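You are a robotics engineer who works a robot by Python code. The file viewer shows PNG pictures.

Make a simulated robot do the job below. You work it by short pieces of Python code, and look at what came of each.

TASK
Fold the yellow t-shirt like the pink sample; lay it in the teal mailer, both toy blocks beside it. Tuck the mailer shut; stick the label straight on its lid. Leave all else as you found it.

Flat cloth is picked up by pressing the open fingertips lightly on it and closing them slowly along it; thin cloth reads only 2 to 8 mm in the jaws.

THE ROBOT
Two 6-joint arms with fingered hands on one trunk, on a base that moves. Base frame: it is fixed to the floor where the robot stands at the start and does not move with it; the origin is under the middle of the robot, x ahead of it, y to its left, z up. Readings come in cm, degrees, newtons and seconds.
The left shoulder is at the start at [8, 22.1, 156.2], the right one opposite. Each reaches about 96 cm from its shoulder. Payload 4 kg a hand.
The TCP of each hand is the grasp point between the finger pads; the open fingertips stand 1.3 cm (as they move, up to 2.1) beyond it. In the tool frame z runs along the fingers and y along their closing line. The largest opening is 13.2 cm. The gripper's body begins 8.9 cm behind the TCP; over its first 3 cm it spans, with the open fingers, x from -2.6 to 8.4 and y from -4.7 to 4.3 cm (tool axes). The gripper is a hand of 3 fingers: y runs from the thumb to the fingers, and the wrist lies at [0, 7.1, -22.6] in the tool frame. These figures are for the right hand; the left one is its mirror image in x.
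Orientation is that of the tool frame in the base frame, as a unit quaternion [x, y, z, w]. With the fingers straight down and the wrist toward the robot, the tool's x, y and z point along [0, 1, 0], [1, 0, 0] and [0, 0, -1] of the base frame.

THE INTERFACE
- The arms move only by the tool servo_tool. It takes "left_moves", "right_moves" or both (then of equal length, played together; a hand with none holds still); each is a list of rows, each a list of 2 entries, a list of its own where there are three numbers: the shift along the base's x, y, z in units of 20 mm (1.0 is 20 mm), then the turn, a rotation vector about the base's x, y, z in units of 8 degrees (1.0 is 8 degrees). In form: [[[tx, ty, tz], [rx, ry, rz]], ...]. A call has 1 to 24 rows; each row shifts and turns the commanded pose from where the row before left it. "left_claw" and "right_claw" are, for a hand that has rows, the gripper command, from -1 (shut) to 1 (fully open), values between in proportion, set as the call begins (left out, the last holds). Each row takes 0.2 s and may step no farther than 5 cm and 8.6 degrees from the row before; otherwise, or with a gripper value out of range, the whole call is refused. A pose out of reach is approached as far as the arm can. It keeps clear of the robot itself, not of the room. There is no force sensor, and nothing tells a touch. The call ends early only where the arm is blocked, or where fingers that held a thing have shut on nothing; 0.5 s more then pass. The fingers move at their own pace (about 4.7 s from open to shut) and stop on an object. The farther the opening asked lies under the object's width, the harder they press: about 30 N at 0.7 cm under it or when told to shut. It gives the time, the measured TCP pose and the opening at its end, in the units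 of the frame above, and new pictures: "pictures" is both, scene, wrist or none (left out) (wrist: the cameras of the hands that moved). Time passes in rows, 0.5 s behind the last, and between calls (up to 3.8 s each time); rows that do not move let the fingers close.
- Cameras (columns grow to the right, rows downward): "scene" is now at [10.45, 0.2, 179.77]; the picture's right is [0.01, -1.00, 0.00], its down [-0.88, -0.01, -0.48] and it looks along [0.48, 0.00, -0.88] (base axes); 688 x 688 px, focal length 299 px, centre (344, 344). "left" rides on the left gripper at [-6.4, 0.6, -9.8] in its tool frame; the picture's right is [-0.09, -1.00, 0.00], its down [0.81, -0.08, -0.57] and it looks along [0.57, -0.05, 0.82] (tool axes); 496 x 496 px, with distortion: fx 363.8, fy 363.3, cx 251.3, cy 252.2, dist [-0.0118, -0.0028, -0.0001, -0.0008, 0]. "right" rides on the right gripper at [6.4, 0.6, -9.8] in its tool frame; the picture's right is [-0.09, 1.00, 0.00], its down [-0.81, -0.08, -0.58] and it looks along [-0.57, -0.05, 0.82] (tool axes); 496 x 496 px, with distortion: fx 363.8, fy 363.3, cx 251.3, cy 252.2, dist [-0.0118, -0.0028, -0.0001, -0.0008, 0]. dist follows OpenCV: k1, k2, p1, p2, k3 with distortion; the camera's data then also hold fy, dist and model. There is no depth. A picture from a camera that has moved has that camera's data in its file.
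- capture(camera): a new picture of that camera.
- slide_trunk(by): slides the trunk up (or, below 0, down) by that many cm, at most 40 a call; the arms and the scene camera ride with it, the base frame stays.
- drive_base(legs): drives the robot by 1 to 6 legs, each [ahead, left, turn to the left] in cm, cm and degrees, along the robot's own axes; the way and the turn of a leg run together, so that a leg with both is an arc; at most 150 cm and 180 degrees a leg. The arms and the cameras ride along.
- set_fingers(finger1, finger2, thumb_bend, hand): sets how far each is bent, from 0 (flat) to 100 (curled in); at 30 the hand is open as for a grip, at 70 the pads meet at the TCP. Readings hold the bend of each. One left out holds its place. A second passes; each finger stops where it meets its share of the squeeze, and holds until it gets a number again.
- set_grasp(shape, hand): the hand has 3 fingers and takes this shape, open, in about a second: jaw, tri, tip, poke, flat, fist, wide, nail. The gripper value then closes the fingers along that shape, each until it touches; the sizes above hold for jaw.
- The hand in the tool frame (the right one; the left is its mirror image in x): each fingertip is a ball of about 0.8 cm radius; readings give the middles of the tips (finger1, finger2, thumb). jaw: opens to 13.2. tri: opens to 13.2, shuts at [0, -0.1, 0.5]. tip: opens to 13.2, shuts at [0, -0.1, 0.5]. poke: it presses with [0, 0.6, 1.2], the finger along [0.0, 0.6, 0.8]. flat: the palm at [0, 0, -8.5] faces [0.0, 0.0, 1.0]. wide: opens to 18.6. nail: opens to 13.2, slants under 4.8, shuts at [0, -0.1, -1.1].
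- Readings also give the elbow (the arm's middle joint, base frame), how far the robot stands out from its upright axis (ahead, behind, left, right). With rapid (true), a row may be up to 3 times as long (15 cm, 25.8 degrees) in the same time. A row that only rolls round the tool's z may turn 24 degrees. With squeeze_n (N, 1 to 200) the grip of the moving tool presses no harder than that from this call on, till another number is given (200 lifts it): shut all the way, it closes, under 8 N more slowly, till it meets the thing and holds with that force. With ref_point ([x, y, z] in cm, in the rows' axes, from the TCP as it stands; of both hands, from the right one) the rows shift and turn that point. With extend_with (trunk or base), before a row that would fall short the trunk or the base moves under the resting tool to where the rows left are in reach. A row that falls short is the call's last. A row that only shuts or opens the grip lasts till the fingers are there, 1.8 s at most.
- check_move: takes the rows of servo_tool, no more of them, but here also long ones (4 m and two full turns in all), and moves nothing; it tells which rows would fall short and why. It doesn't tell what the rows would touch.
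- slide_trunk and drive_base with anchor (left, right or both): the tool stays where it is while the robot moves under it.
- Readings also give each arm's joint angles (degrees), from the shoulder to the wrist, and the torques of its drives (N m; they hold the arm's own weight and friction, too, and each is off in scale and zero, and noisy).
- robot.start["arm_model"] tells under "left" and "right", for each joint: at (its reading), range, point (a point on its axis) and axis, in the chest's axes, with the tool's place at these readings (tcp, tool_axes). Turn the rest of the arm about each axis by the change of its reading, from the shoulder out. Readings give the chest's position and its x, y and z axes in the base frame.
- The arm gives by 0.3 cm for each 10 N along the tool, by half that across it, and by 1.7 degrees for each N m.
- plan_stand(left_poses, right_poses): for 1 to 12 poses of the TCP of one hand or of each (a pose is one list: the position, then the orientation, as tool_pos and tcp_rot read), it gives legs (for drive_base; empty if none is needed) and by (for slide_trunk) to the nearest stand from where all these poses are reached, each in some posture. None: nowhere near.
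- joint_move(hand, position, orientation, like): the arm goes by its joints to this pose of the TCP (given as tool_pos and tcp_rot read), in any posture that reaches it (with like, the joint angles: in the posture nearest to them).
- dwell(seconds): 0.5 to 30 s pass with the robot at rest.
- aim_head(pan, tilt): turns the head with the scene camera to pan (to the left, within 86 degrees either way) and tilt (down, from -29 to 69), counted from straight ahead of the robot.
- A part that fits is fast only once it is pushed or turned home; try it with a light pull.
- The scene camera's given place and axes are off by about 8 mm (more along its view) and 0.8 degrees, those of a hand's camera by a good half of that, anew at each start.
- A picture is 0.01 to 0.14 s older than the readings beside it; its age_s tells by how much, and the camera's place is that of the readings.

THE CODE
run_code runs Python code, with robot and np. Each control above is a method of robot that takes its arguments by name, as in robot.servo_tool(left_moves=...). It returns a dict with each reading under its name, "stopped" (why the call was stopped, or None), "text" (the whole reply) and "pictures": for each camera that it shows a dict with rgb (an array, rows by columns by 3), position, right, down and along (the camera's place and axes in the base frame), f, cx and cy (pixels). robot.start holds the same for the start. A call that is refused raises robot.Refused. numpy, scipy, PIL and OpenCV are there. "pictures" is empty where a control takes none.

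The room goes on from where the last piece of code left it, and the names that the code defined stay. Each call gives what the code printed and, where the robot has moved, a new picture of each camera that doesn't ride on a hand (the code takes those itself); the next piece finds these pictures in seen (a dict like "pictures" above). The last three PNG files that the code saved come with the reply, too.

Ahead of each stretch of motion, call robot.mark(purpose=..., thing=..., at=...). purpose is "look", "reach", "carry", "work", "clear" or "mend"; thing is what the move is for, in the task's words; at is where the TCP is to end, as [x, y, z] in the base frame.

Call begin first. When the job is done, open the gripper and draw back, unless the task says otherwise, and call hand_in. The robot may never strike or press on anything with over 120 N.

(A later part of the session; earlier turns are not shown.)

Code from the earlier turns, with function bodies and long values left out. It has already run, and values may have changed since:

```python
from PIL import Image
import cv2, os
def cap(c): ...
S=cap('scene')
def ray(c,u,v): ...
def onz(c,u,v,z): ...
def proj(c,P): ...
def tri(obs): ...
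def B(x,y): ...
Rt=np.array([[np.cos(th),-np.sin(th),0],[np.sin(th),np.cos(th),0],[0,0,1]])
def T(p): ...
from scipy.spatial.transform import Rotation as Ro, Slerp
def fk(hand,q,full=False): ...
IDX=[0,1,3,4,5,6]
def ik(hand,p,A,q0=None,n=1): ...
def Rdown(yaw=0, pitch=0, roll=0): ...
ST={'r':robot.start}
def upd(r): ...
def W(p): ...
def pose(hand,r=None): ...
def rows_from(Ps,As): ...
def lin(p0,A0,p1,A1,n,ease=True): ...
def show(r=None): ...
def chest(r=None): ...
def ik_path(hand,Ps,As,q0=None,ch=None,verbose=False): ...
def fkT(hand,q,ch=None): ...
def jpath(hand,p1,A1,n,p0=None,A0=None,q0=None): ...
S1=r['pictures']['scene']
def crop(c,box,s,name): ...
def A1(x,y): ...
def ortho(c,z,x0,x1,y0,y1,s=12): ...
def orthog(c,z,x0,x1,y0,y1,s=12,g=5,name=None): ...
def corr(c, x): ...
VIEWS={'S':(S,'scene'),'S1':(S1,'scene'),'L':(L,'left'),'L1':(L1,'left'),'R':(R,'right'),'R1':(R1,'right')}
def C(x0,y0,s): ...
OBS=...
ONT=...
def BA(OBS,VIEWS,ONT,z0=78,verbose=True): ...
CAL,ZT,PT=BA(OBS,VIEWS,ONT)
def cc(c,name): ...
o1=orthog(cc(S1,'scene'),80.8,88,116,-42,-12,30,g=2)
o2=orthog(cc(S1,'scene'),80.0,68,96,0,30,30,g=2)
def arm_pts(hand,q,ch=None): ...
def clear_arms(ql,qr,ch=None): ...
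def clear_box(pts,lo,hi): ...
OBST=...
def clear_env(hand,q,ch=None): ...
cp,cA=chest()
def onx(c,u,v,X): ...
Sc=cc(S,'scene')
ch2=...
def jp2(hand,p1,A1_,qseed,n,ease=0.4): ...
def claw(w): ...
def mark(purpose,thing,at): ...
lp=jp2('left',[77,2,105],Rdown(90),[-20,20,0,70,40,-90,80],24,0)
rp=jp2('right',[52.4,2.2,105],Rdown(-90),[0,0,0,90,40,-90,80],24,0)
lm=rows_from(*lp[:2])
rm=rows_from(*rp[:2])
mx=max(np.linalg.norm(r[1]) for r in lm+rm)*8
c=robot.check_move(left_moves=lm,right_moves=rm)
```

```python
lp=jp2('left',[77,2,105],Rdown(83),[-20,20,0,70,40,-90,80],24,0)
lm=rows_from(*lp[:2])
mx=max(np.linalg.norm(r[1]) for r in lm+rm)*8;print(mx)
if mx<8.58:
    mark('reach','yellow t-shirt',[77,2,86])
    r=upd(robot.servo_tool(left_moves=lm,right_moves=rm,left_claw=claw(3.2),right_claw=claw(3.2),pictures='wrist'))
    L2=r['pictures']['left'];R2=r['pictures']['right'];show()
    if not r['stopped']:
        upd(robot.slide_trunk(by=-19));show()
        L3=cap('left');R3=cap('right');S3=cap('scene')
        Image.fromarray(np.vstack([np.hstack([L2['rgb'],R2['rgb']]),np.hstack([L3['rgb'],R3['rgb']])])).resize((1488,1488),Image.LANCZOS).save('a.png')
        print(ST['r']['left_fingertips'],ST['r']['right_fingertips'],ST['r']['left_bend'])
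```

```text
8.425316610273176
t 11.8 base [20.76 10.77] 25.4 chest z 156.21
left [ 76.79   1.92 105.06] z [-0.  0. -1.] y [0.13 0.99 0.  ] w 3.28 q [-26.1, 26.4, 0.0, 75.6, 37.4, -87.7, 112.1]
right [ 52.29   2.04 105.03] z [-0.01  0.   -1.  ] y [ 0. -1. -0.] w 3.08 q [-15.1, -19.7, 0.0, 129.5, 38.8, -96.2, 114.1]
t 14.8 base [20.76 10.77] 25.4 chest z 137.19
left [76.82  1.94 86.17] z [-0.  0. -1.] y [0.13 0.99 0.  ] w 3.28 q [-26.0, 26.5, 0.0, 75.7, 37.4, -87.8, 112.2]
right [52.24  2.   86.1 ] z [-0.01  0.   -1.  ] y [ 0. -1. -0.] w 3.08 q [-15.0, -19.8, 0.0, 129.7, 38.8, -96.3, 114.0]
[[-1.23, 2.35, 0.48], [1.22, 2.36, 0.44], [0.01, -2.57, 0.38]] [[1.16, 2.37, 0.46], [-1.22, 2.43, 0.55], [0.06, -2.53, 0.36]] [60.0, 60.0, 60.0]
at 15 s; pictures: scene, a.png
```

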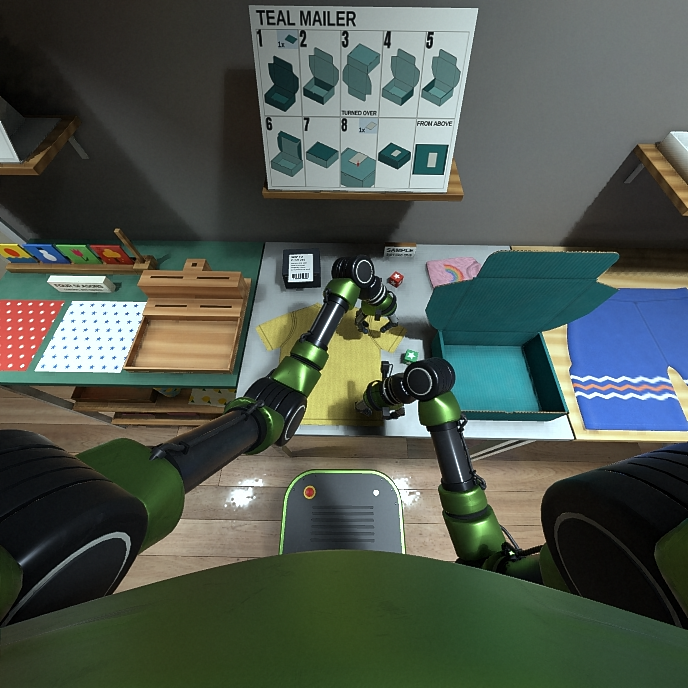

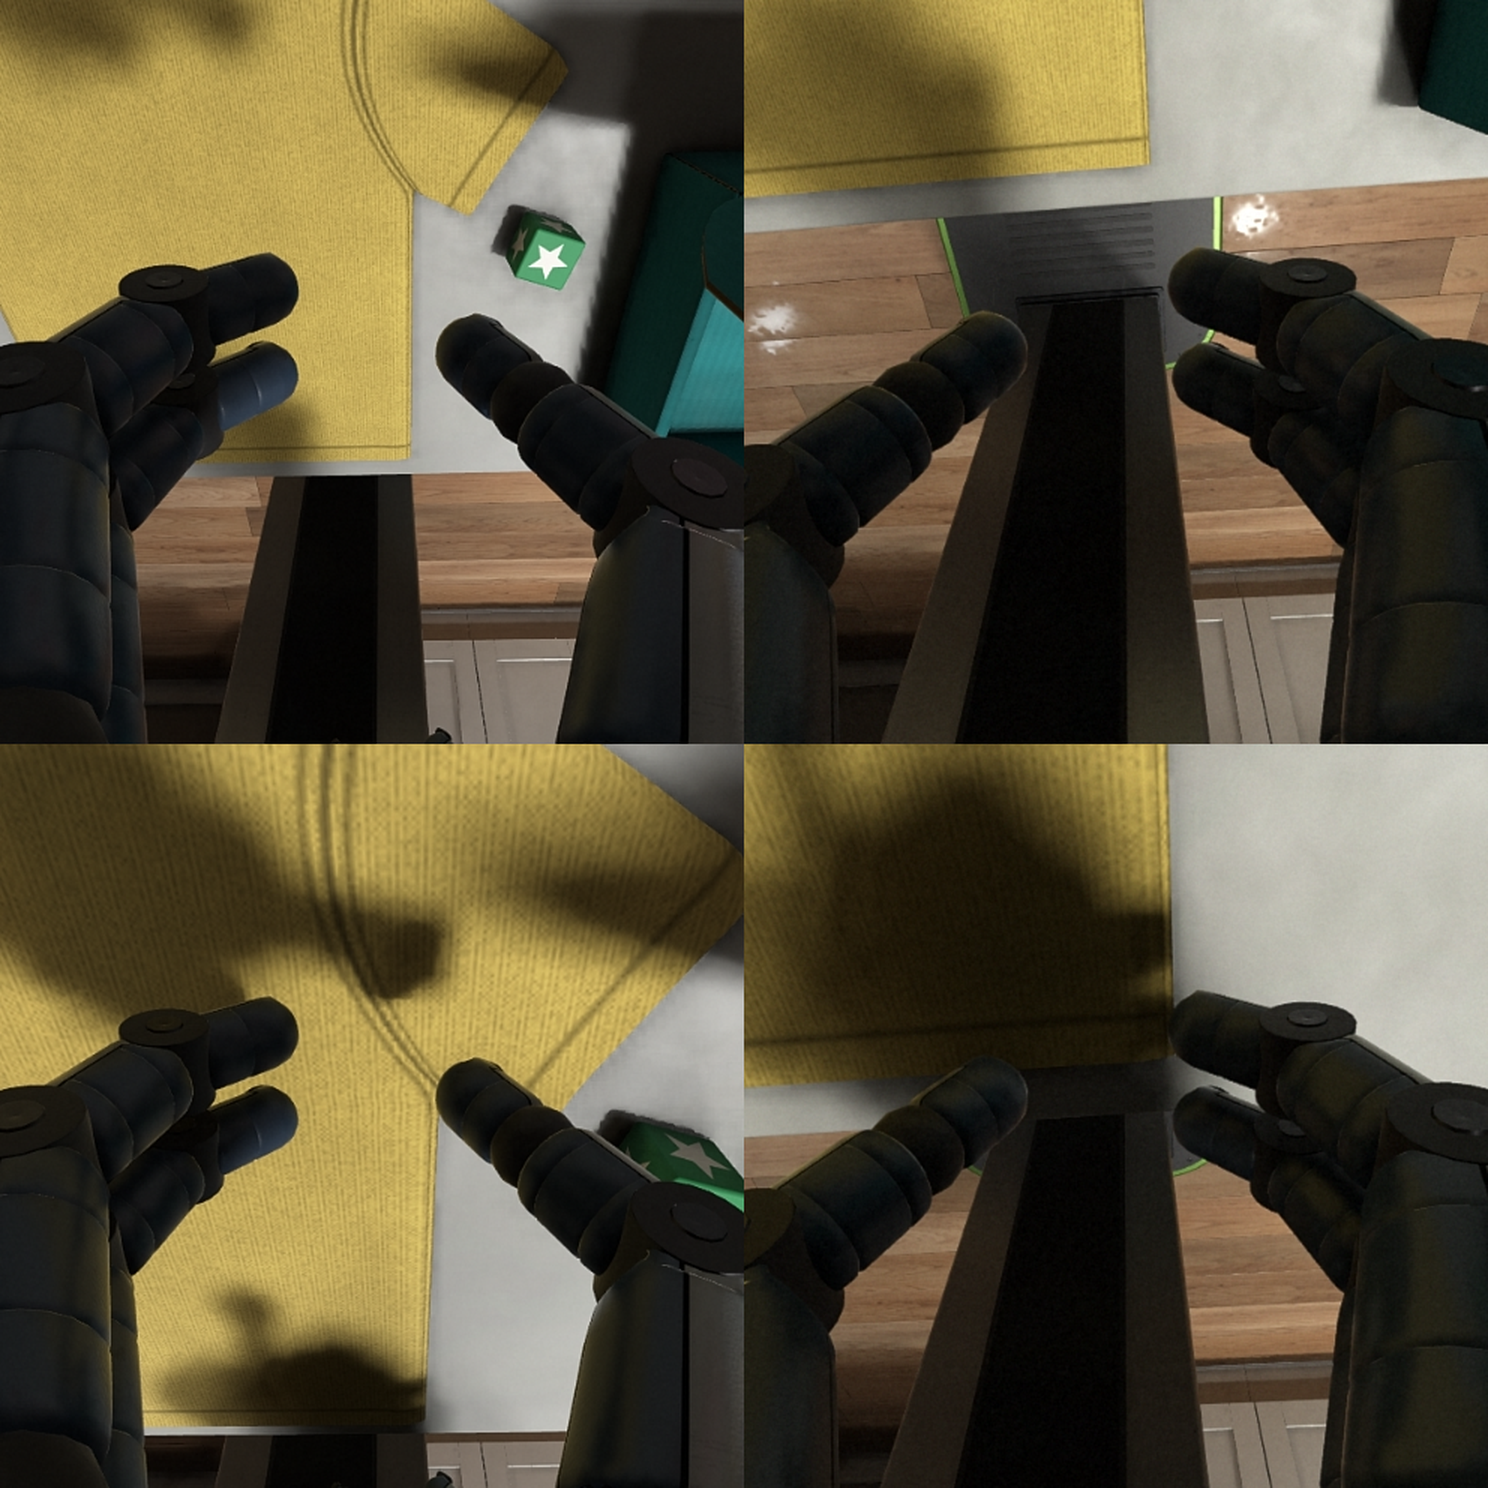

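```python
def tiles(items,name,h=14,s=12):
    ims=[]
    for c,u,v in items:
        u=int(u);v=int(v)
        a=np.array(Image.fromarray(c['rgb']).crop((u-h,v-h,u+h,v+h)).resize((2*h*s,2*h*s),Image.BICUBIC)).astype(float)
        a=np.clip((a-a.min())/(a.max()-a.min()+1)*255,0,255).astype(np.uint8).copy()
        cx=int((h+.5)*s)
        for k in range(-h,h,5):
            kk=int(np.round(k/5)*5)
        for k in (-10,-5,0,5,10):
            for j in (-10,-5,0,5,10): cv2.circle(a,(cx+k*s,cx+j*s),2 if (k or j) else 3,(255,0,0) if (k or j) else (0,0,255),-1)
        cv2.putText(a,'%d,%d'%(u,v),(3,16),0,.6,(255,0,255),2)
        ims.append(a)
    while len(ims)%4: ims.append(np.zeros_like(ims[0]))
    Image.fromarray(np.vstack([np.hstack(ims[i:i+4]) for i in range(0,len(ims),4)])).save(name)
tiles([(L2,378,46),(L2,313,143),(L2,275,126),(L2,273,304),(L2,365,173),(R2,270,109),(R2,450,71),(L3,282,452),(R3,284,208),(L3,467,271),(L2,370,33),(L3,490,74),(S3,411,356),(S3,396,277),(S3,256,329),(S3,266,242)],'a.png')
```

```text
at 15 s; pictures: a.png
```

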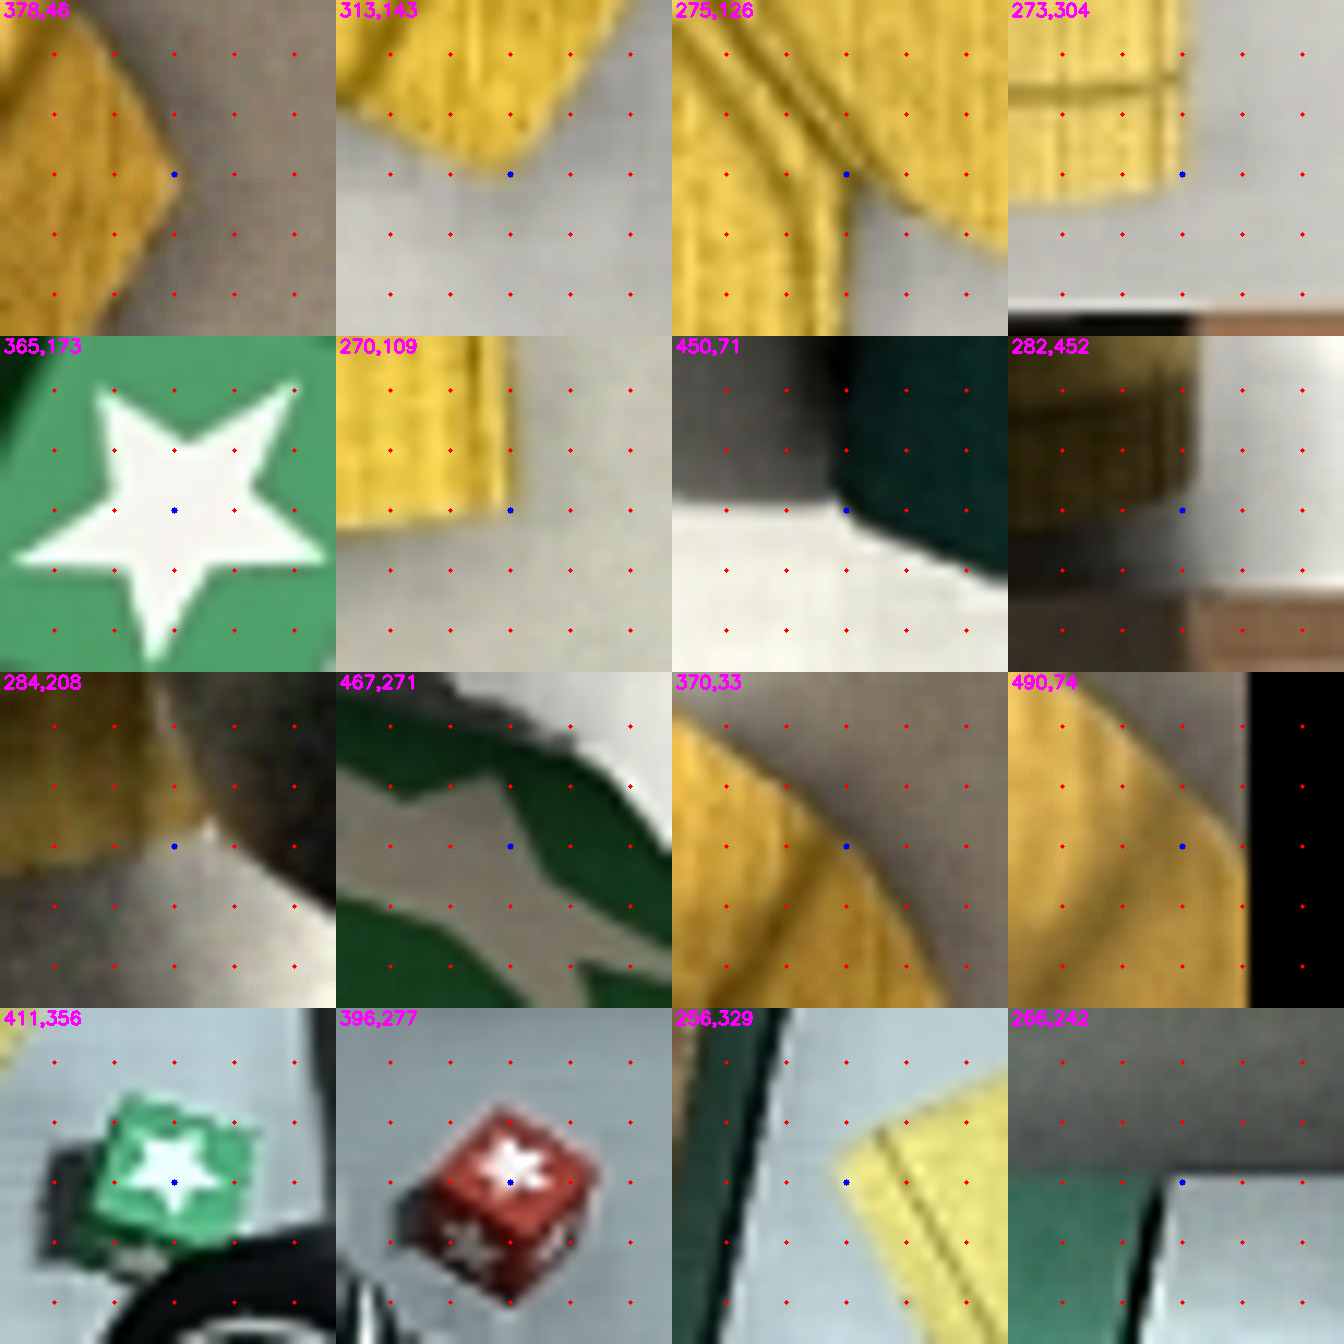

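```python
VIEWS.update({'L2':(L2,'left'),'L3':(L3,'left'),'R2':(R2,'right'),'R3':(R3,'right'),'S3':(S3,'scene')})
OBS+=[('slvR2','L2',378.7,46.7),('slvR1','L2',312.3,143.8),('pitR','L2',275.8,126.2),('hemR','L2',273.4,305.0),('green','L2',365.3,173.3),('hemR','R2',270.7,109),('hemR','L3',283.2,451.2),('hemR','R3',286.5,207.3),
('seam','L2',368,32),('seam','L3',489,69.5),('green','S3',410.8,355),('red','S3',396,275.7),('slvL2','S3',254.6,327.6),('tabBL','S3',264.6,241.4)]
ONT['seam']=.3
CAL,ZT,PT=BA(OBS,VIEWS,ONT)
for k in ['hemR','hemL','pitR','slvR1','slvR2','slvL2','seam','neckL','neckR','green','red','wingL','tabFL','tabFR']:print(k,PT[k])
o=[orthog(cc(c,n),ZT+.3,72,86,-10,6,40,g=2) for c,n in ((L2,'left'),(L3,'left'))]
o2=[orthog(cc(c,n),ZT+.3,46,60,-6,10,40,g=2) for c,n in ((R2,'right'),(R3,'right'))]
Image.fromarray(np.vstack([np.hstack(o),np.hstack(o2)])).save('a.png')
```

```text
rms 0.6486747523123174 table z 79.87534300545862 +- 0.30185790361754156
[[ 0.45 -0.26  0.74 -0.36  0.13  0.06]
 [ 0.02  0.1  -0.63  0.05  0.09  0.04]
 [ 0.56  0.02  0.1   0.24 -0.12 -0.02]]
[[0.25 0.36 0.32 0.19 0.13 0.08]
 [0.14 0.19 0.28 0.14 0.19 0.18]
 [0.13 0.21 0.3  0.26 0.24 0.25]]
hemR [50.08 -0.03 80.24]
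hemL [50.52 29.96 80.15]
pitR [73.18 -0.31 80.08]
slvR1 [71.49 -3.9  80.29]
slvR2 [79.68 -9.05 80.24]
slvL2 [80.19 38.51 80.22]
seam [80.8  -8.01 80.18]
neckL [90.04 19.8  80.17]
neckR [89.8   9.37 80.16]
green [69.45 -8.61 83.17]
red [99.55 -6.85 82.29]
wingL [ 75.15  -9.88 106.81]
tabFL [48.14 40.82 79.73]
tabFR [ 47.02 -49.7   79.87]
at 15 s; pictures: a.png
```

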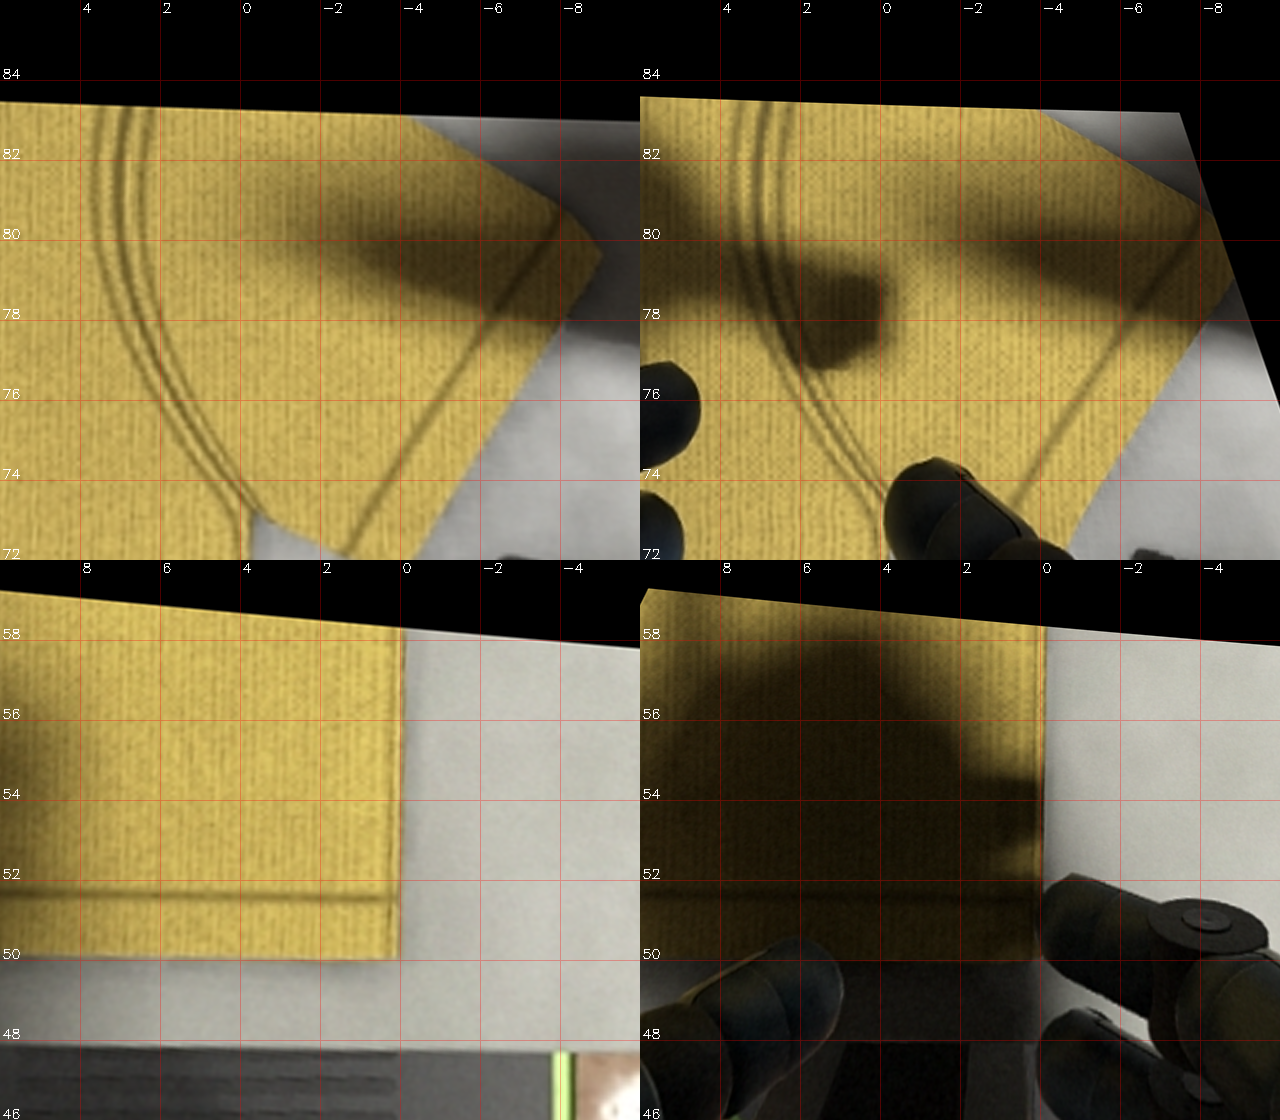

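```python
def jac(hand,q):
    t0,A0=fk(hand,q);J=[]
    for i in IDX:
        qq=np.array(q,float);qq[i]+=.01;t,A=fk(hand,qq)
        J.append(np.r_[(t-t0)/100,Ro.from_matrix(A@A0.T).as_rotvec()]/np.radians(.01))
    return np.array(J).T
def force(hand,r,r0):
    # force of the world on the tool (table axes), from the change of the drive torques
    dq=(np.array(r[hand+'_joint torques'])-np.array(r0[hand+'_joint torques']))[IDX]
    J=jac(hand,r[hand+'_joint angles'])[:3]
    w=np.array([1,1,1,3,3,3.])
    F=np.linalg.lstsq(J.T*w[:,None],-dq*w,rcond=None)[0]
    return Rt.T@chest(r)[1]@F
def path(p0,A0,wps,step=3.0,rstep=7.0,ease=True,n=None):
    # wps: list of (p,A); a flowing path through them
    Ps=[np.array(p0,float)]+[np.array(w[0],float) for w in wps];As=[A0]+[w[1] for w in wps]
    d=[max(np.linalg.norm(Ps[i+1]-Ps[i])/step,Ro.from_matrix(As[i+1]@As[i].T).magnitude()*57.3/rstep,1e-3) for i in range(len(wps))]
    u=np.r_[0,np.cumsum(d)]
    if n is None: n=max(1,int(np.ceil(u[-1])))
    s=np.linspace(0,1,n+1)
    if ease: s=0.65*s+0.35*(3*s**2-2*s**3)
    s=np.clip(s*u[-1],0,u[-1])
    from scipy.interpolate import PchipInterpolator
    f=PchipInterpolator(u,np.array(Ps));sl=Slerp(u,Ro.from_matrix(As))
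    return list(f(s)),list(sl(s).as_matrix())
def plan(left=None,right=None,step=3.0,rstep=7.0,n=None,ease=True):
    H={h:w for h,w in (('left',left),('right',right)) if w is not None}
    if n is None: n=max(len(path(*pose(h),w,step,rstep)[0])-1 for h,w in H.items())
    return {h:path(*pose(h),w,step,rstep,ease,n) for h,w in H.items()}
def audit(PL,verbose=False):
    Q={}
    n=len(list(PL.values())[0][0])
    for h in ('left','right'):
        if h in PL:
            Q[h],E=ik_path(h,*PL[h])
            env=[clear_env(h,q) for q in Q[h]]
            print(h,'n',n-1,'ikerr',round(E.max(),2),'qend',Q[h][-1].round(),'maxdq',np.abs(np.diff(Q[h],axis=0)).max().round(),'env',{k:min(e[k] for e in env) for k in env[0]})
        else: Q[h]=[np.array(ST['r'][h+'_joint angles'])]*n
    print('arms',round(min(clear_arms(a,b) for a,b in zip(Q['left'],Q['right'])),1))
    return Q
def run(PL,lw=None,rw=None,pics=None,hold=0,**kw):
    rows={h:rows_from(*v)+[[[0,0,0],[0,0,0]]]*hold for h,v in PL.items()}
    n=len(list(rows.values())[0]);k=int(np.ceil(n/24));b=np.linspace(0,n,k+1).round().astype(int)
    for i in range(k):
        a=dict(kw)
        for h in rows: a[h+'_moves']=rows[h][b[i]:b[i+1]]
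        if i==0:
            if lw is not None:a['left_claw']=claw(lw)
            if rw is not None:a['right_claw']=claw(rw)
        if pics and i==k-1:a['pictures']=pics
        r=upd(robot.servo_tool(**a))
        if r['stopped']:break
    return r
def tips(h,r=None):
    r=r or ST['r'];p,A=pose(h,r);return np.array(r[h+'_fingertips'])@A.T+p
def wrists(name='w.png',s=1.5):
    a=cap('left');b=cap('right')
    Image.fromarray(np.hstack([a['rgb'],b['rgb']])).resize((int(992*s),int(496*s)),Image.LANCZOS).save(name)
    return a,b
PL=plan(left=[([78.3,-3,84],Rdown(88)),([79,-4.7,81.9],Rdown(90))],right=[([52.4,2.2,84],Rdown(-90)),([52.4,2.2,81.9],Rdown(-90))],n=7)
audit(PL)
mark('reach','yellow t-shirt',[79,-4.7,81.2])
r0=run(PL);show()
print(r0['left_joint torques'],r0['right_joint torques'])
print(tips('left'),tips('right'))
L4,R4=wrists()
```

```text
left n 7 ikerr 0.0 qend [-31.  35.   0.  54.  36. -70. 114.] maxdq 4.0 env {'lid': 6.2, 'wingL': 2.4, 'wingR': 35.1, 'box': 6.1, 'shelf': 11.3, 'wingLlow': 2.1}
right n 7 ikerr 0.0 qend [-15. -20.   0. 123.  38. -90. 110.] maxdq 1.0 env {'lid': 17.7, 'wingL': 16.0, 'wingR': 38.5, 'box': 11.9, 'shelf': 36.7, 'wingLlow': 16.7}
arms 9.2
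t 17.4 base [20.76 10.77] 25.4 chest z 137.2
left [79.   -4.71 81.82] z [ 0.  0. -1.] y [-0.  1.  0.] w 3.28 q [-31.3, 34.4, 0.0, 55.4, 35.5, -70.0, 114.9]
right [52.35  2.27 81.88] z [ 0.  0. -1.] y [ 0. -1. -0.] w 3.08 q [-15.7, -20.9, 0.0, 123.4, 38.3, -89.8, 109.7]
[-0.12, 18.54, -0.64, 9.98, 0.26, 0.24, -0.1] [-1.25, 3.28, 1.13, 7.37, 0.32, 0.14, 0.09]
[[80.22 -2.35 81.35]
 [77.77 -2.35 81.38]
 [79.   -7.28 81.44]] [[53.52 -0.09 81.42]
 [51.14 -0.16 81.32]
 [52.4   4.81 81.52]]
at 17 s; pictures: scene, w.png
```

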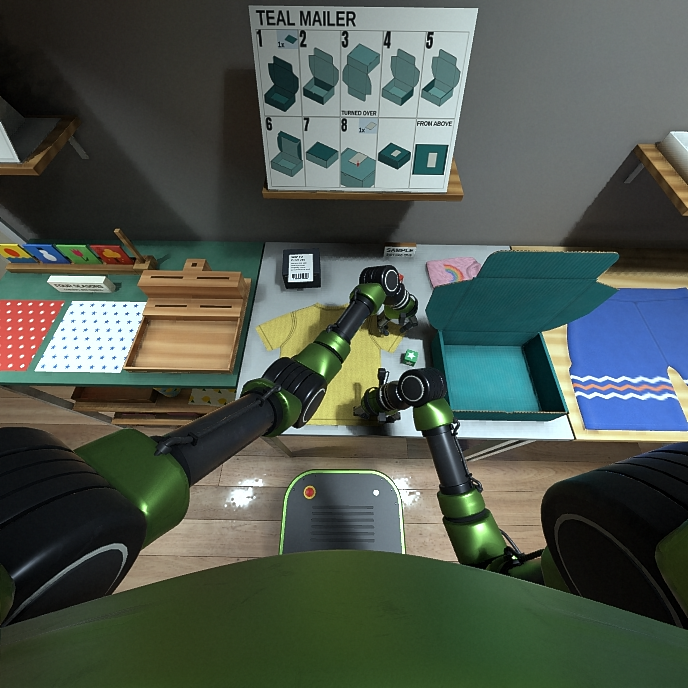

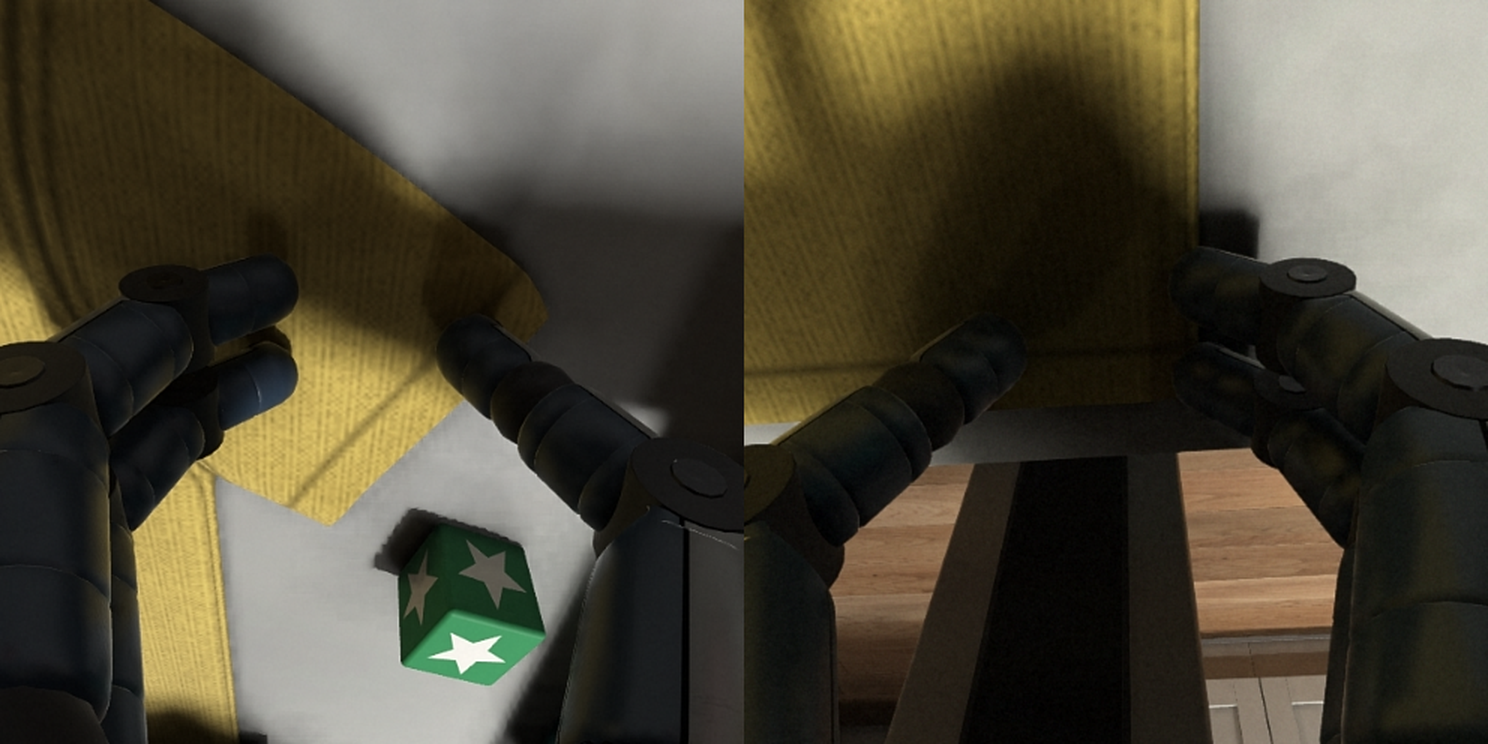

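```python
def shift(left=None,right=None,n=1,lw=None,rw=None,pics=None,hold=0,**kw):
    a=dict(kw)
    for h,d in (('left',left),('right',right)):
        if d is not None: a[h+'_moves']=[[[float(x) for x in Rt@np.array(d,float)/2/n],[0,0,0]]]*n+[[[0,0,0],[0,0,0]]]*hold
    if lw is not None:a['left_claw']=claw(lw)
    if rw is not None:a['right_claw']=claw(rw)
    if pics:a['pictures']=pics
    return upd(robot.servo_tool(**a))
def rep(r,r0,hs=('left','right')):
    for h in hs: print(h,pose(h,r)[0],'F',force(h,r,r0),'bend',r[h+'_bend'],'w',r[h+'_gripper_width'],'tipz',tips(h,r)[:,2])
r=shift([0,0,-.45],[0,0,-.5],n=2);rep(r,r0)
```

```text
left [78.99 -4.74 81.58] F [-0.38  0.9   3.39] bend [60.0, 60.0, 60.0] w 3.28 tipz [81.11 81.14 81.2 ]
right [52.35  2.31 81.59] F [0.22 0.87 6.47] bend [60.0, 60.0, 60.0] w 3.2 tipz [81.14 81.04 81.23]
at 18 s; pictures: scene
```

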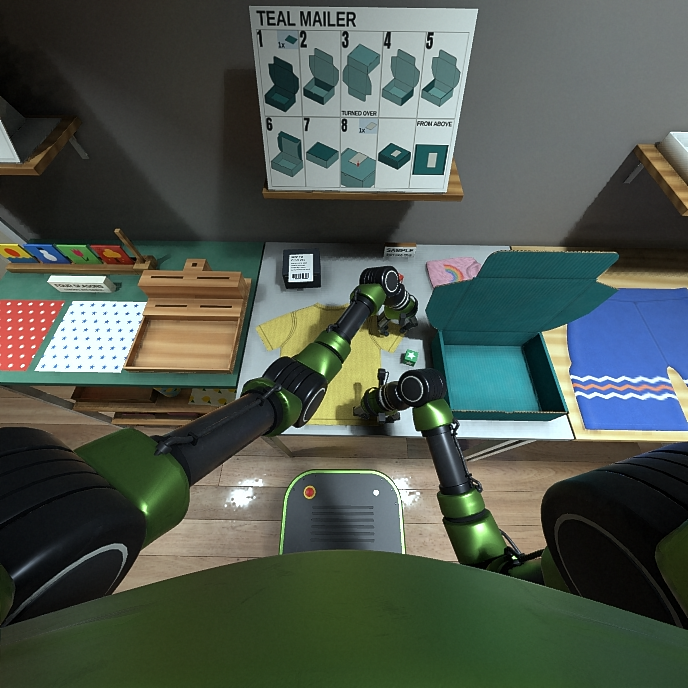

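```python
mark('work','yellow t-shirt',[79,-3.2,81.5])
r=shift([0,1.5,-.1],[0,1.4,-.05],n=6,lw=0,rw=0,hold=2);rep(r,r0)
print(tips('left'),tips('right'))
L5,R5=wrists()
```

```text
left [79.05 -3.21 81.58] F [0.67 0.11 6.03] bend [72.0, 72.0, 70.0] w 0.0 tipz [81.09 81.06 81.15]
right [52.37  3.75 81.59] F [0.84 0.27 6.06] bend [71.0, 71.0, 71.0] w 0.0 tipz [81.07 81.01 81.19]
[[80.29 -2.9  81.09]
 [77.84 -2.93 81.06]
 [78.95 -4.02 81.15]] [[53.57  3.35 81.07]
 [51.21  3.4  81.01]
 [52.33  4.48 81.19]]
at 21 s; pictures: scene, w.png
```

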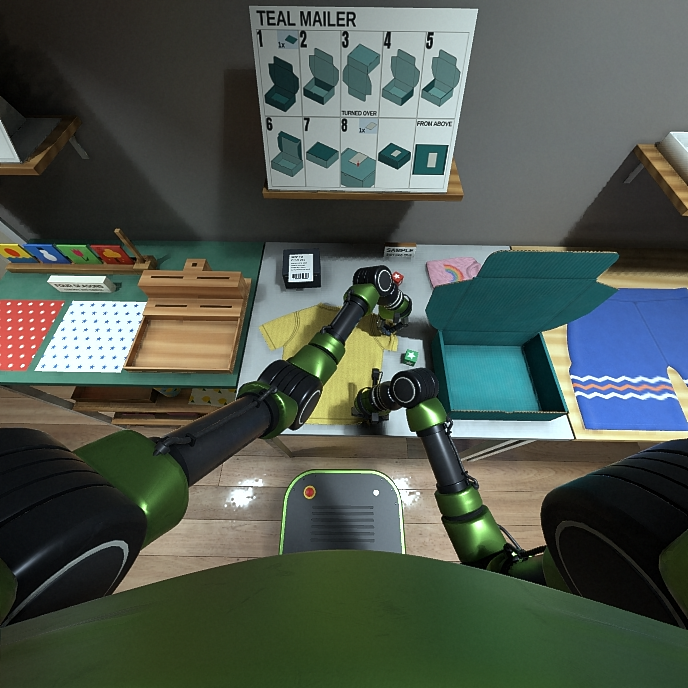

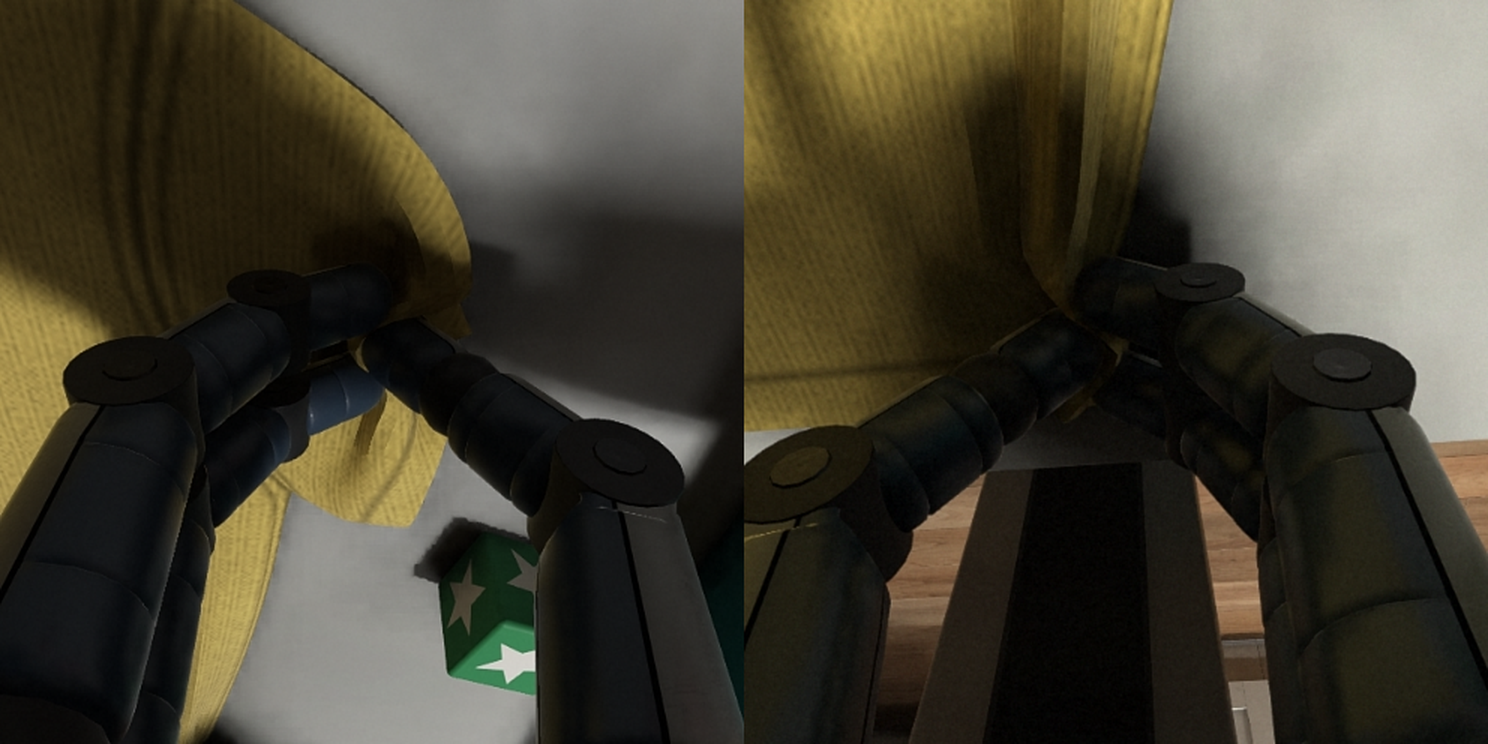

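```python
ZT=80.1
S5=seen['scene']
o1=orthog(cc(S3,'scene'),80.3,44,96,-14,44,15)
o2=orthog(cc(S5,'scene'),80.3,44,96,-14,44,15)
Image.fromarray(np.hstack([o1,o2])).save('a.png')
o1=orthog(cc(L5,'left'),80.4,68,86,-10,8,40,g=2)
o2=orthog(cc(R5,'right'),80.4,44,62,-4,14,40,g=2)
Image.fromarray(np.clip(np.hstack([o1,o2])*1.6,0,255).astype(np.uint8)).save('b.png')
```

```text
at 21 s; pictures: a.png, b.png
```

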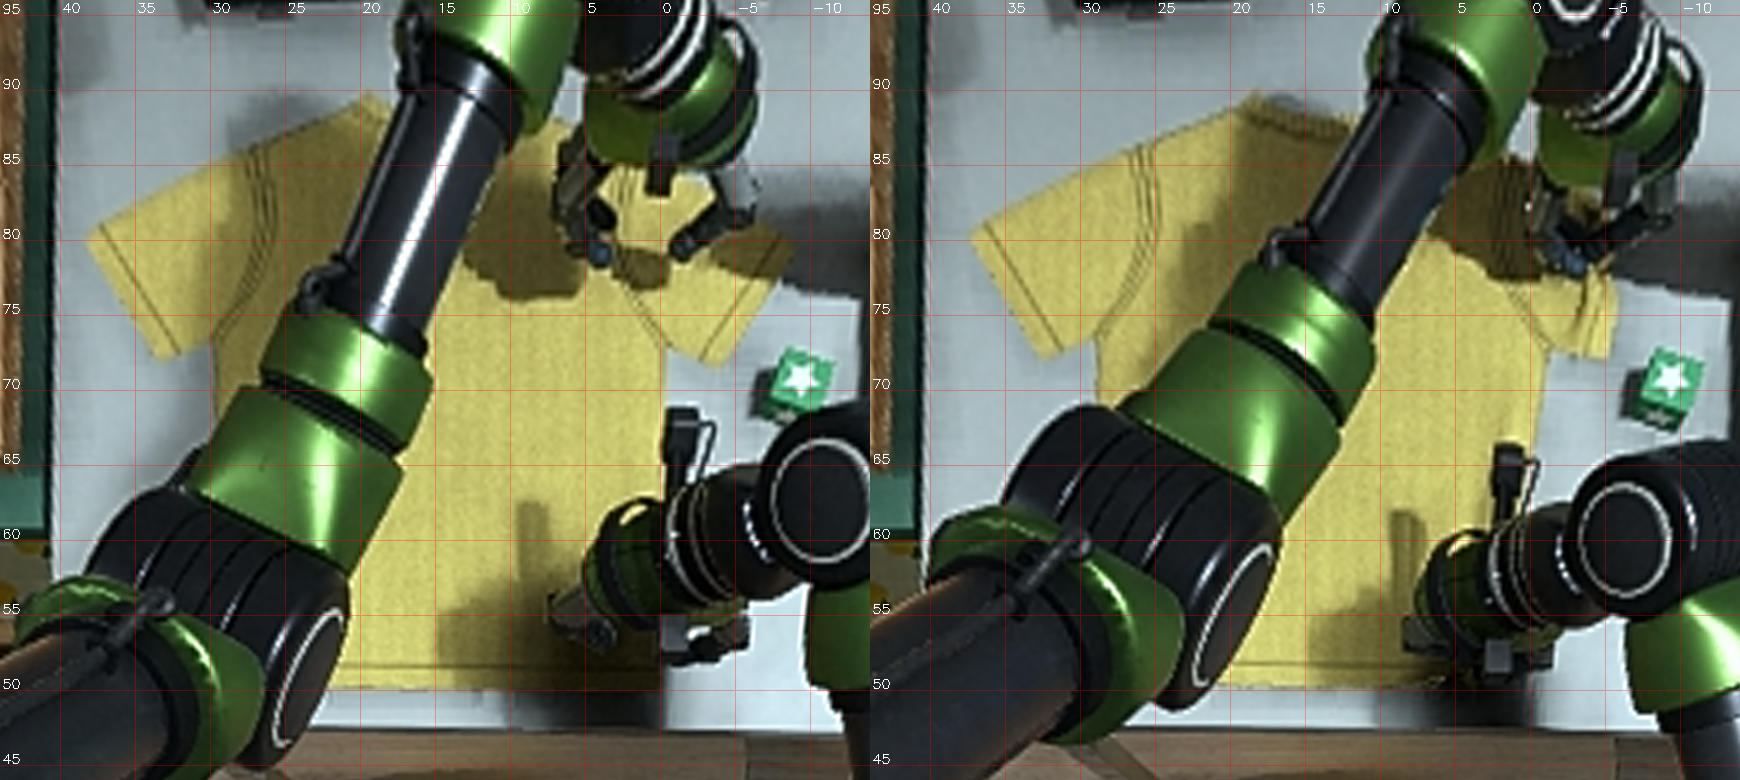

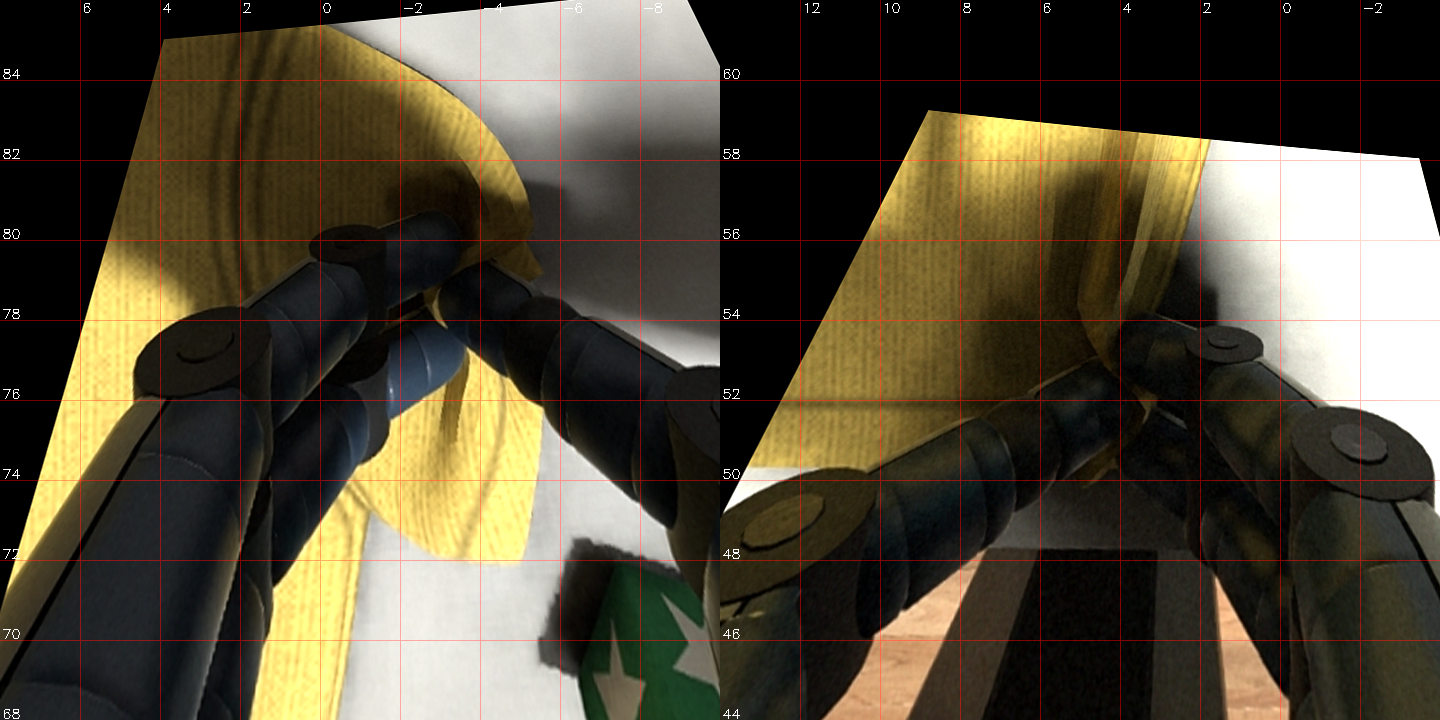

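```python
def G2T(G,A,d=1.0): return np.array(G,float)-A[:,2]*d
wl=[];wr=[]
for t in (25,50,75,100,125,150):
    a=np.radians(t);lean=-30*min(1,t/150)
    A=Rdown(90,0,lean);wl.append((G2T([79,5.6-8.85*np.cos(a),80.55+8.5*np.sin(a)],A),A))
for t,(y,z) in zip((25,50,75,100,125,150),((4.1,81.6),(4.8,82.6),(6.0,83.3),(7.4,83.5),(8.7,83.3),(9.5,82.8))):
    A=Rdown(-90,0,-30*min(1,t/150));wr.append((G2T([52.4,y,z],A),A))
def timed(hand,wps,per=2):
    p0,A0=pose(hand)
    from scipy.interpolate import PchipInterpolator
    Ps=[p0]+[np.array(w[0],float) for w in wps];As=[A0]+[w[1] for w in wps]
    u=np.r_[0,np.cumsum(per if np.ndim(per) else [per]*len(wps))].astype(float)
    s=np.arange(0,u[-1]+.01,1.0)
    return list(PchipInterpolator(u,np.array(Ps))(s)),list(Slerp(u,Ro.from_matrix(As))(s).as_matrix())
PL={'left':timed('left',wl,[3,2,2,2,2,3]),'right':timed('right',wr,[3,2,2,2,2,3])}
audit(PL)
mark('work','yellow t-shirt',wl[-1][0])
r=run(PL);show()
L6,R6=wrists()
crop(cap('scene'),(240,270,440,440),6,'a.png')
```

```text
left n 14 ikerr 0.0 qend [ -2.  19.   0.  74.  70. -90.  94.] maxdq 4.0 env {'lid': 7.6, 'wingL': 3.7, 'wingR': 36.6, 'box': 7.5, 'shelf': 10.2, 'wingLlow': 3.4}
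right n 14 ikerr 0.0 qend [ -48.   -3.    0.  111.    7. -101.  140.] maxdq 3.0 env {'lid': 18.7, 'wingL': 16.6, 'wingR': 40.1, 'box': 13.4, 'shelf': 36.8, 'wingLlow': 17.7}
arms 6.3
t 25.1 base [20.76 10.77] 25.4 chest z 137.2
left [78.93 13.75 85.36] z [ 0.   -0.5  -0.86] y [-0.    0.86 -0.5 ] w 0.0 q [-1.8, 18.7, 0.0, 75.2, 70.1, -89.4, 94.4]
right [52.36  9.95 83.39] z [-0.   -0.5  -0.87] y [ 0.01 -0.87  0.5 ] w 0.0 q [-48.2, -3.3, 0.0, 111.3, 7.1, -100.6, 139.7]
at 25 s; pictures: scene, w.png, a.png
```

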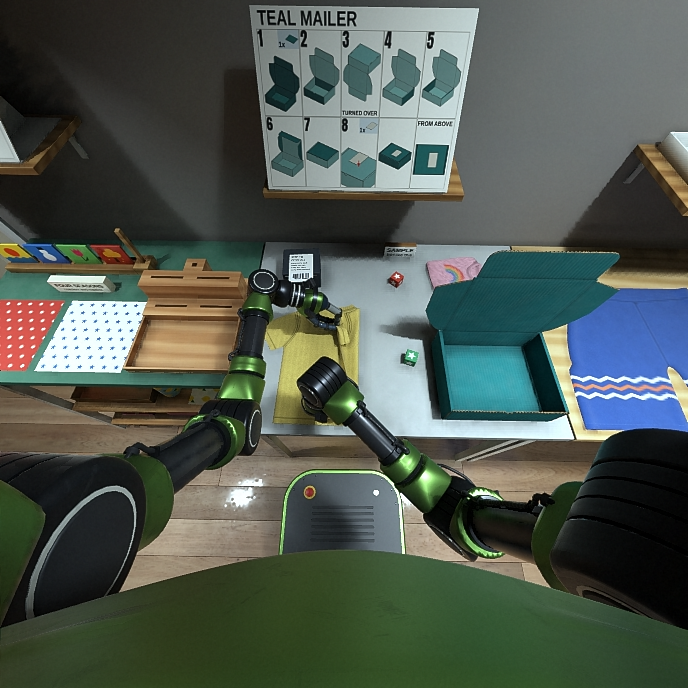

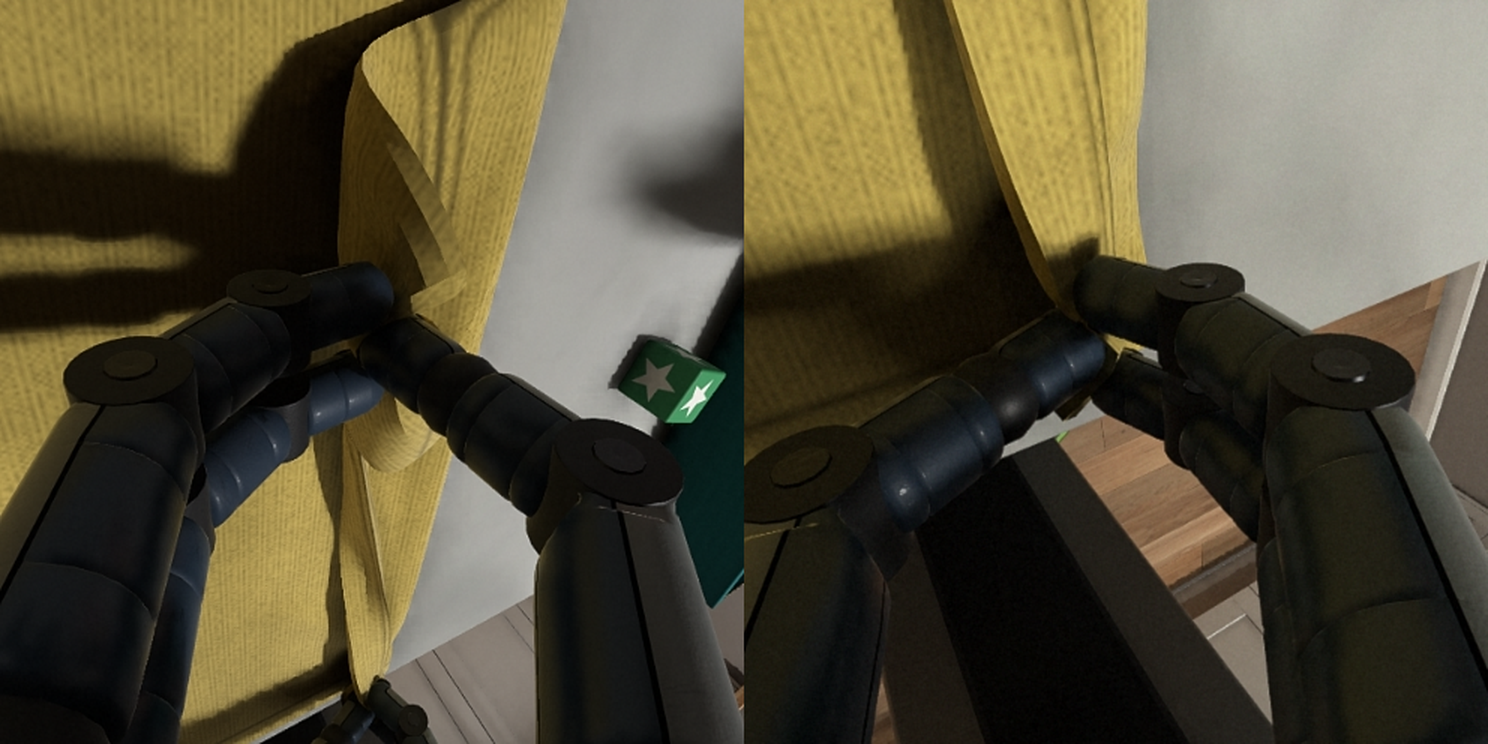

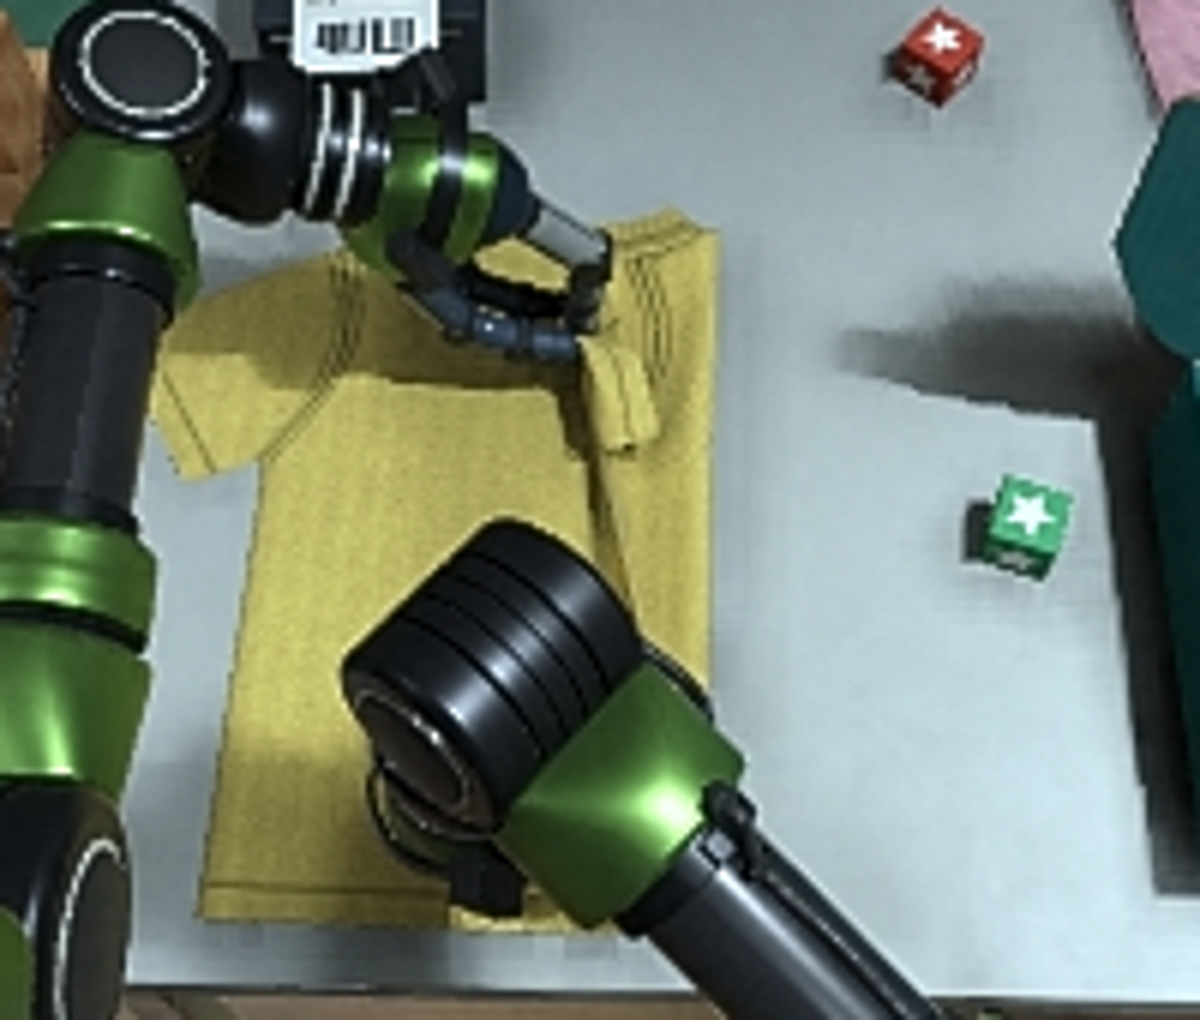

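```python
S6=cap('scene')
o1=orthog(cc(S6,'scene'),80.4,44,96,-4,44,20,g=2)
o2=orthog(cc(R6,'right'),80.5,44,70,-2,16,40,g=2)
Image.fromarray(np.hstack([o1,o2])).save('a.png')
```

```text
at 25 s; pictures: a.png
```

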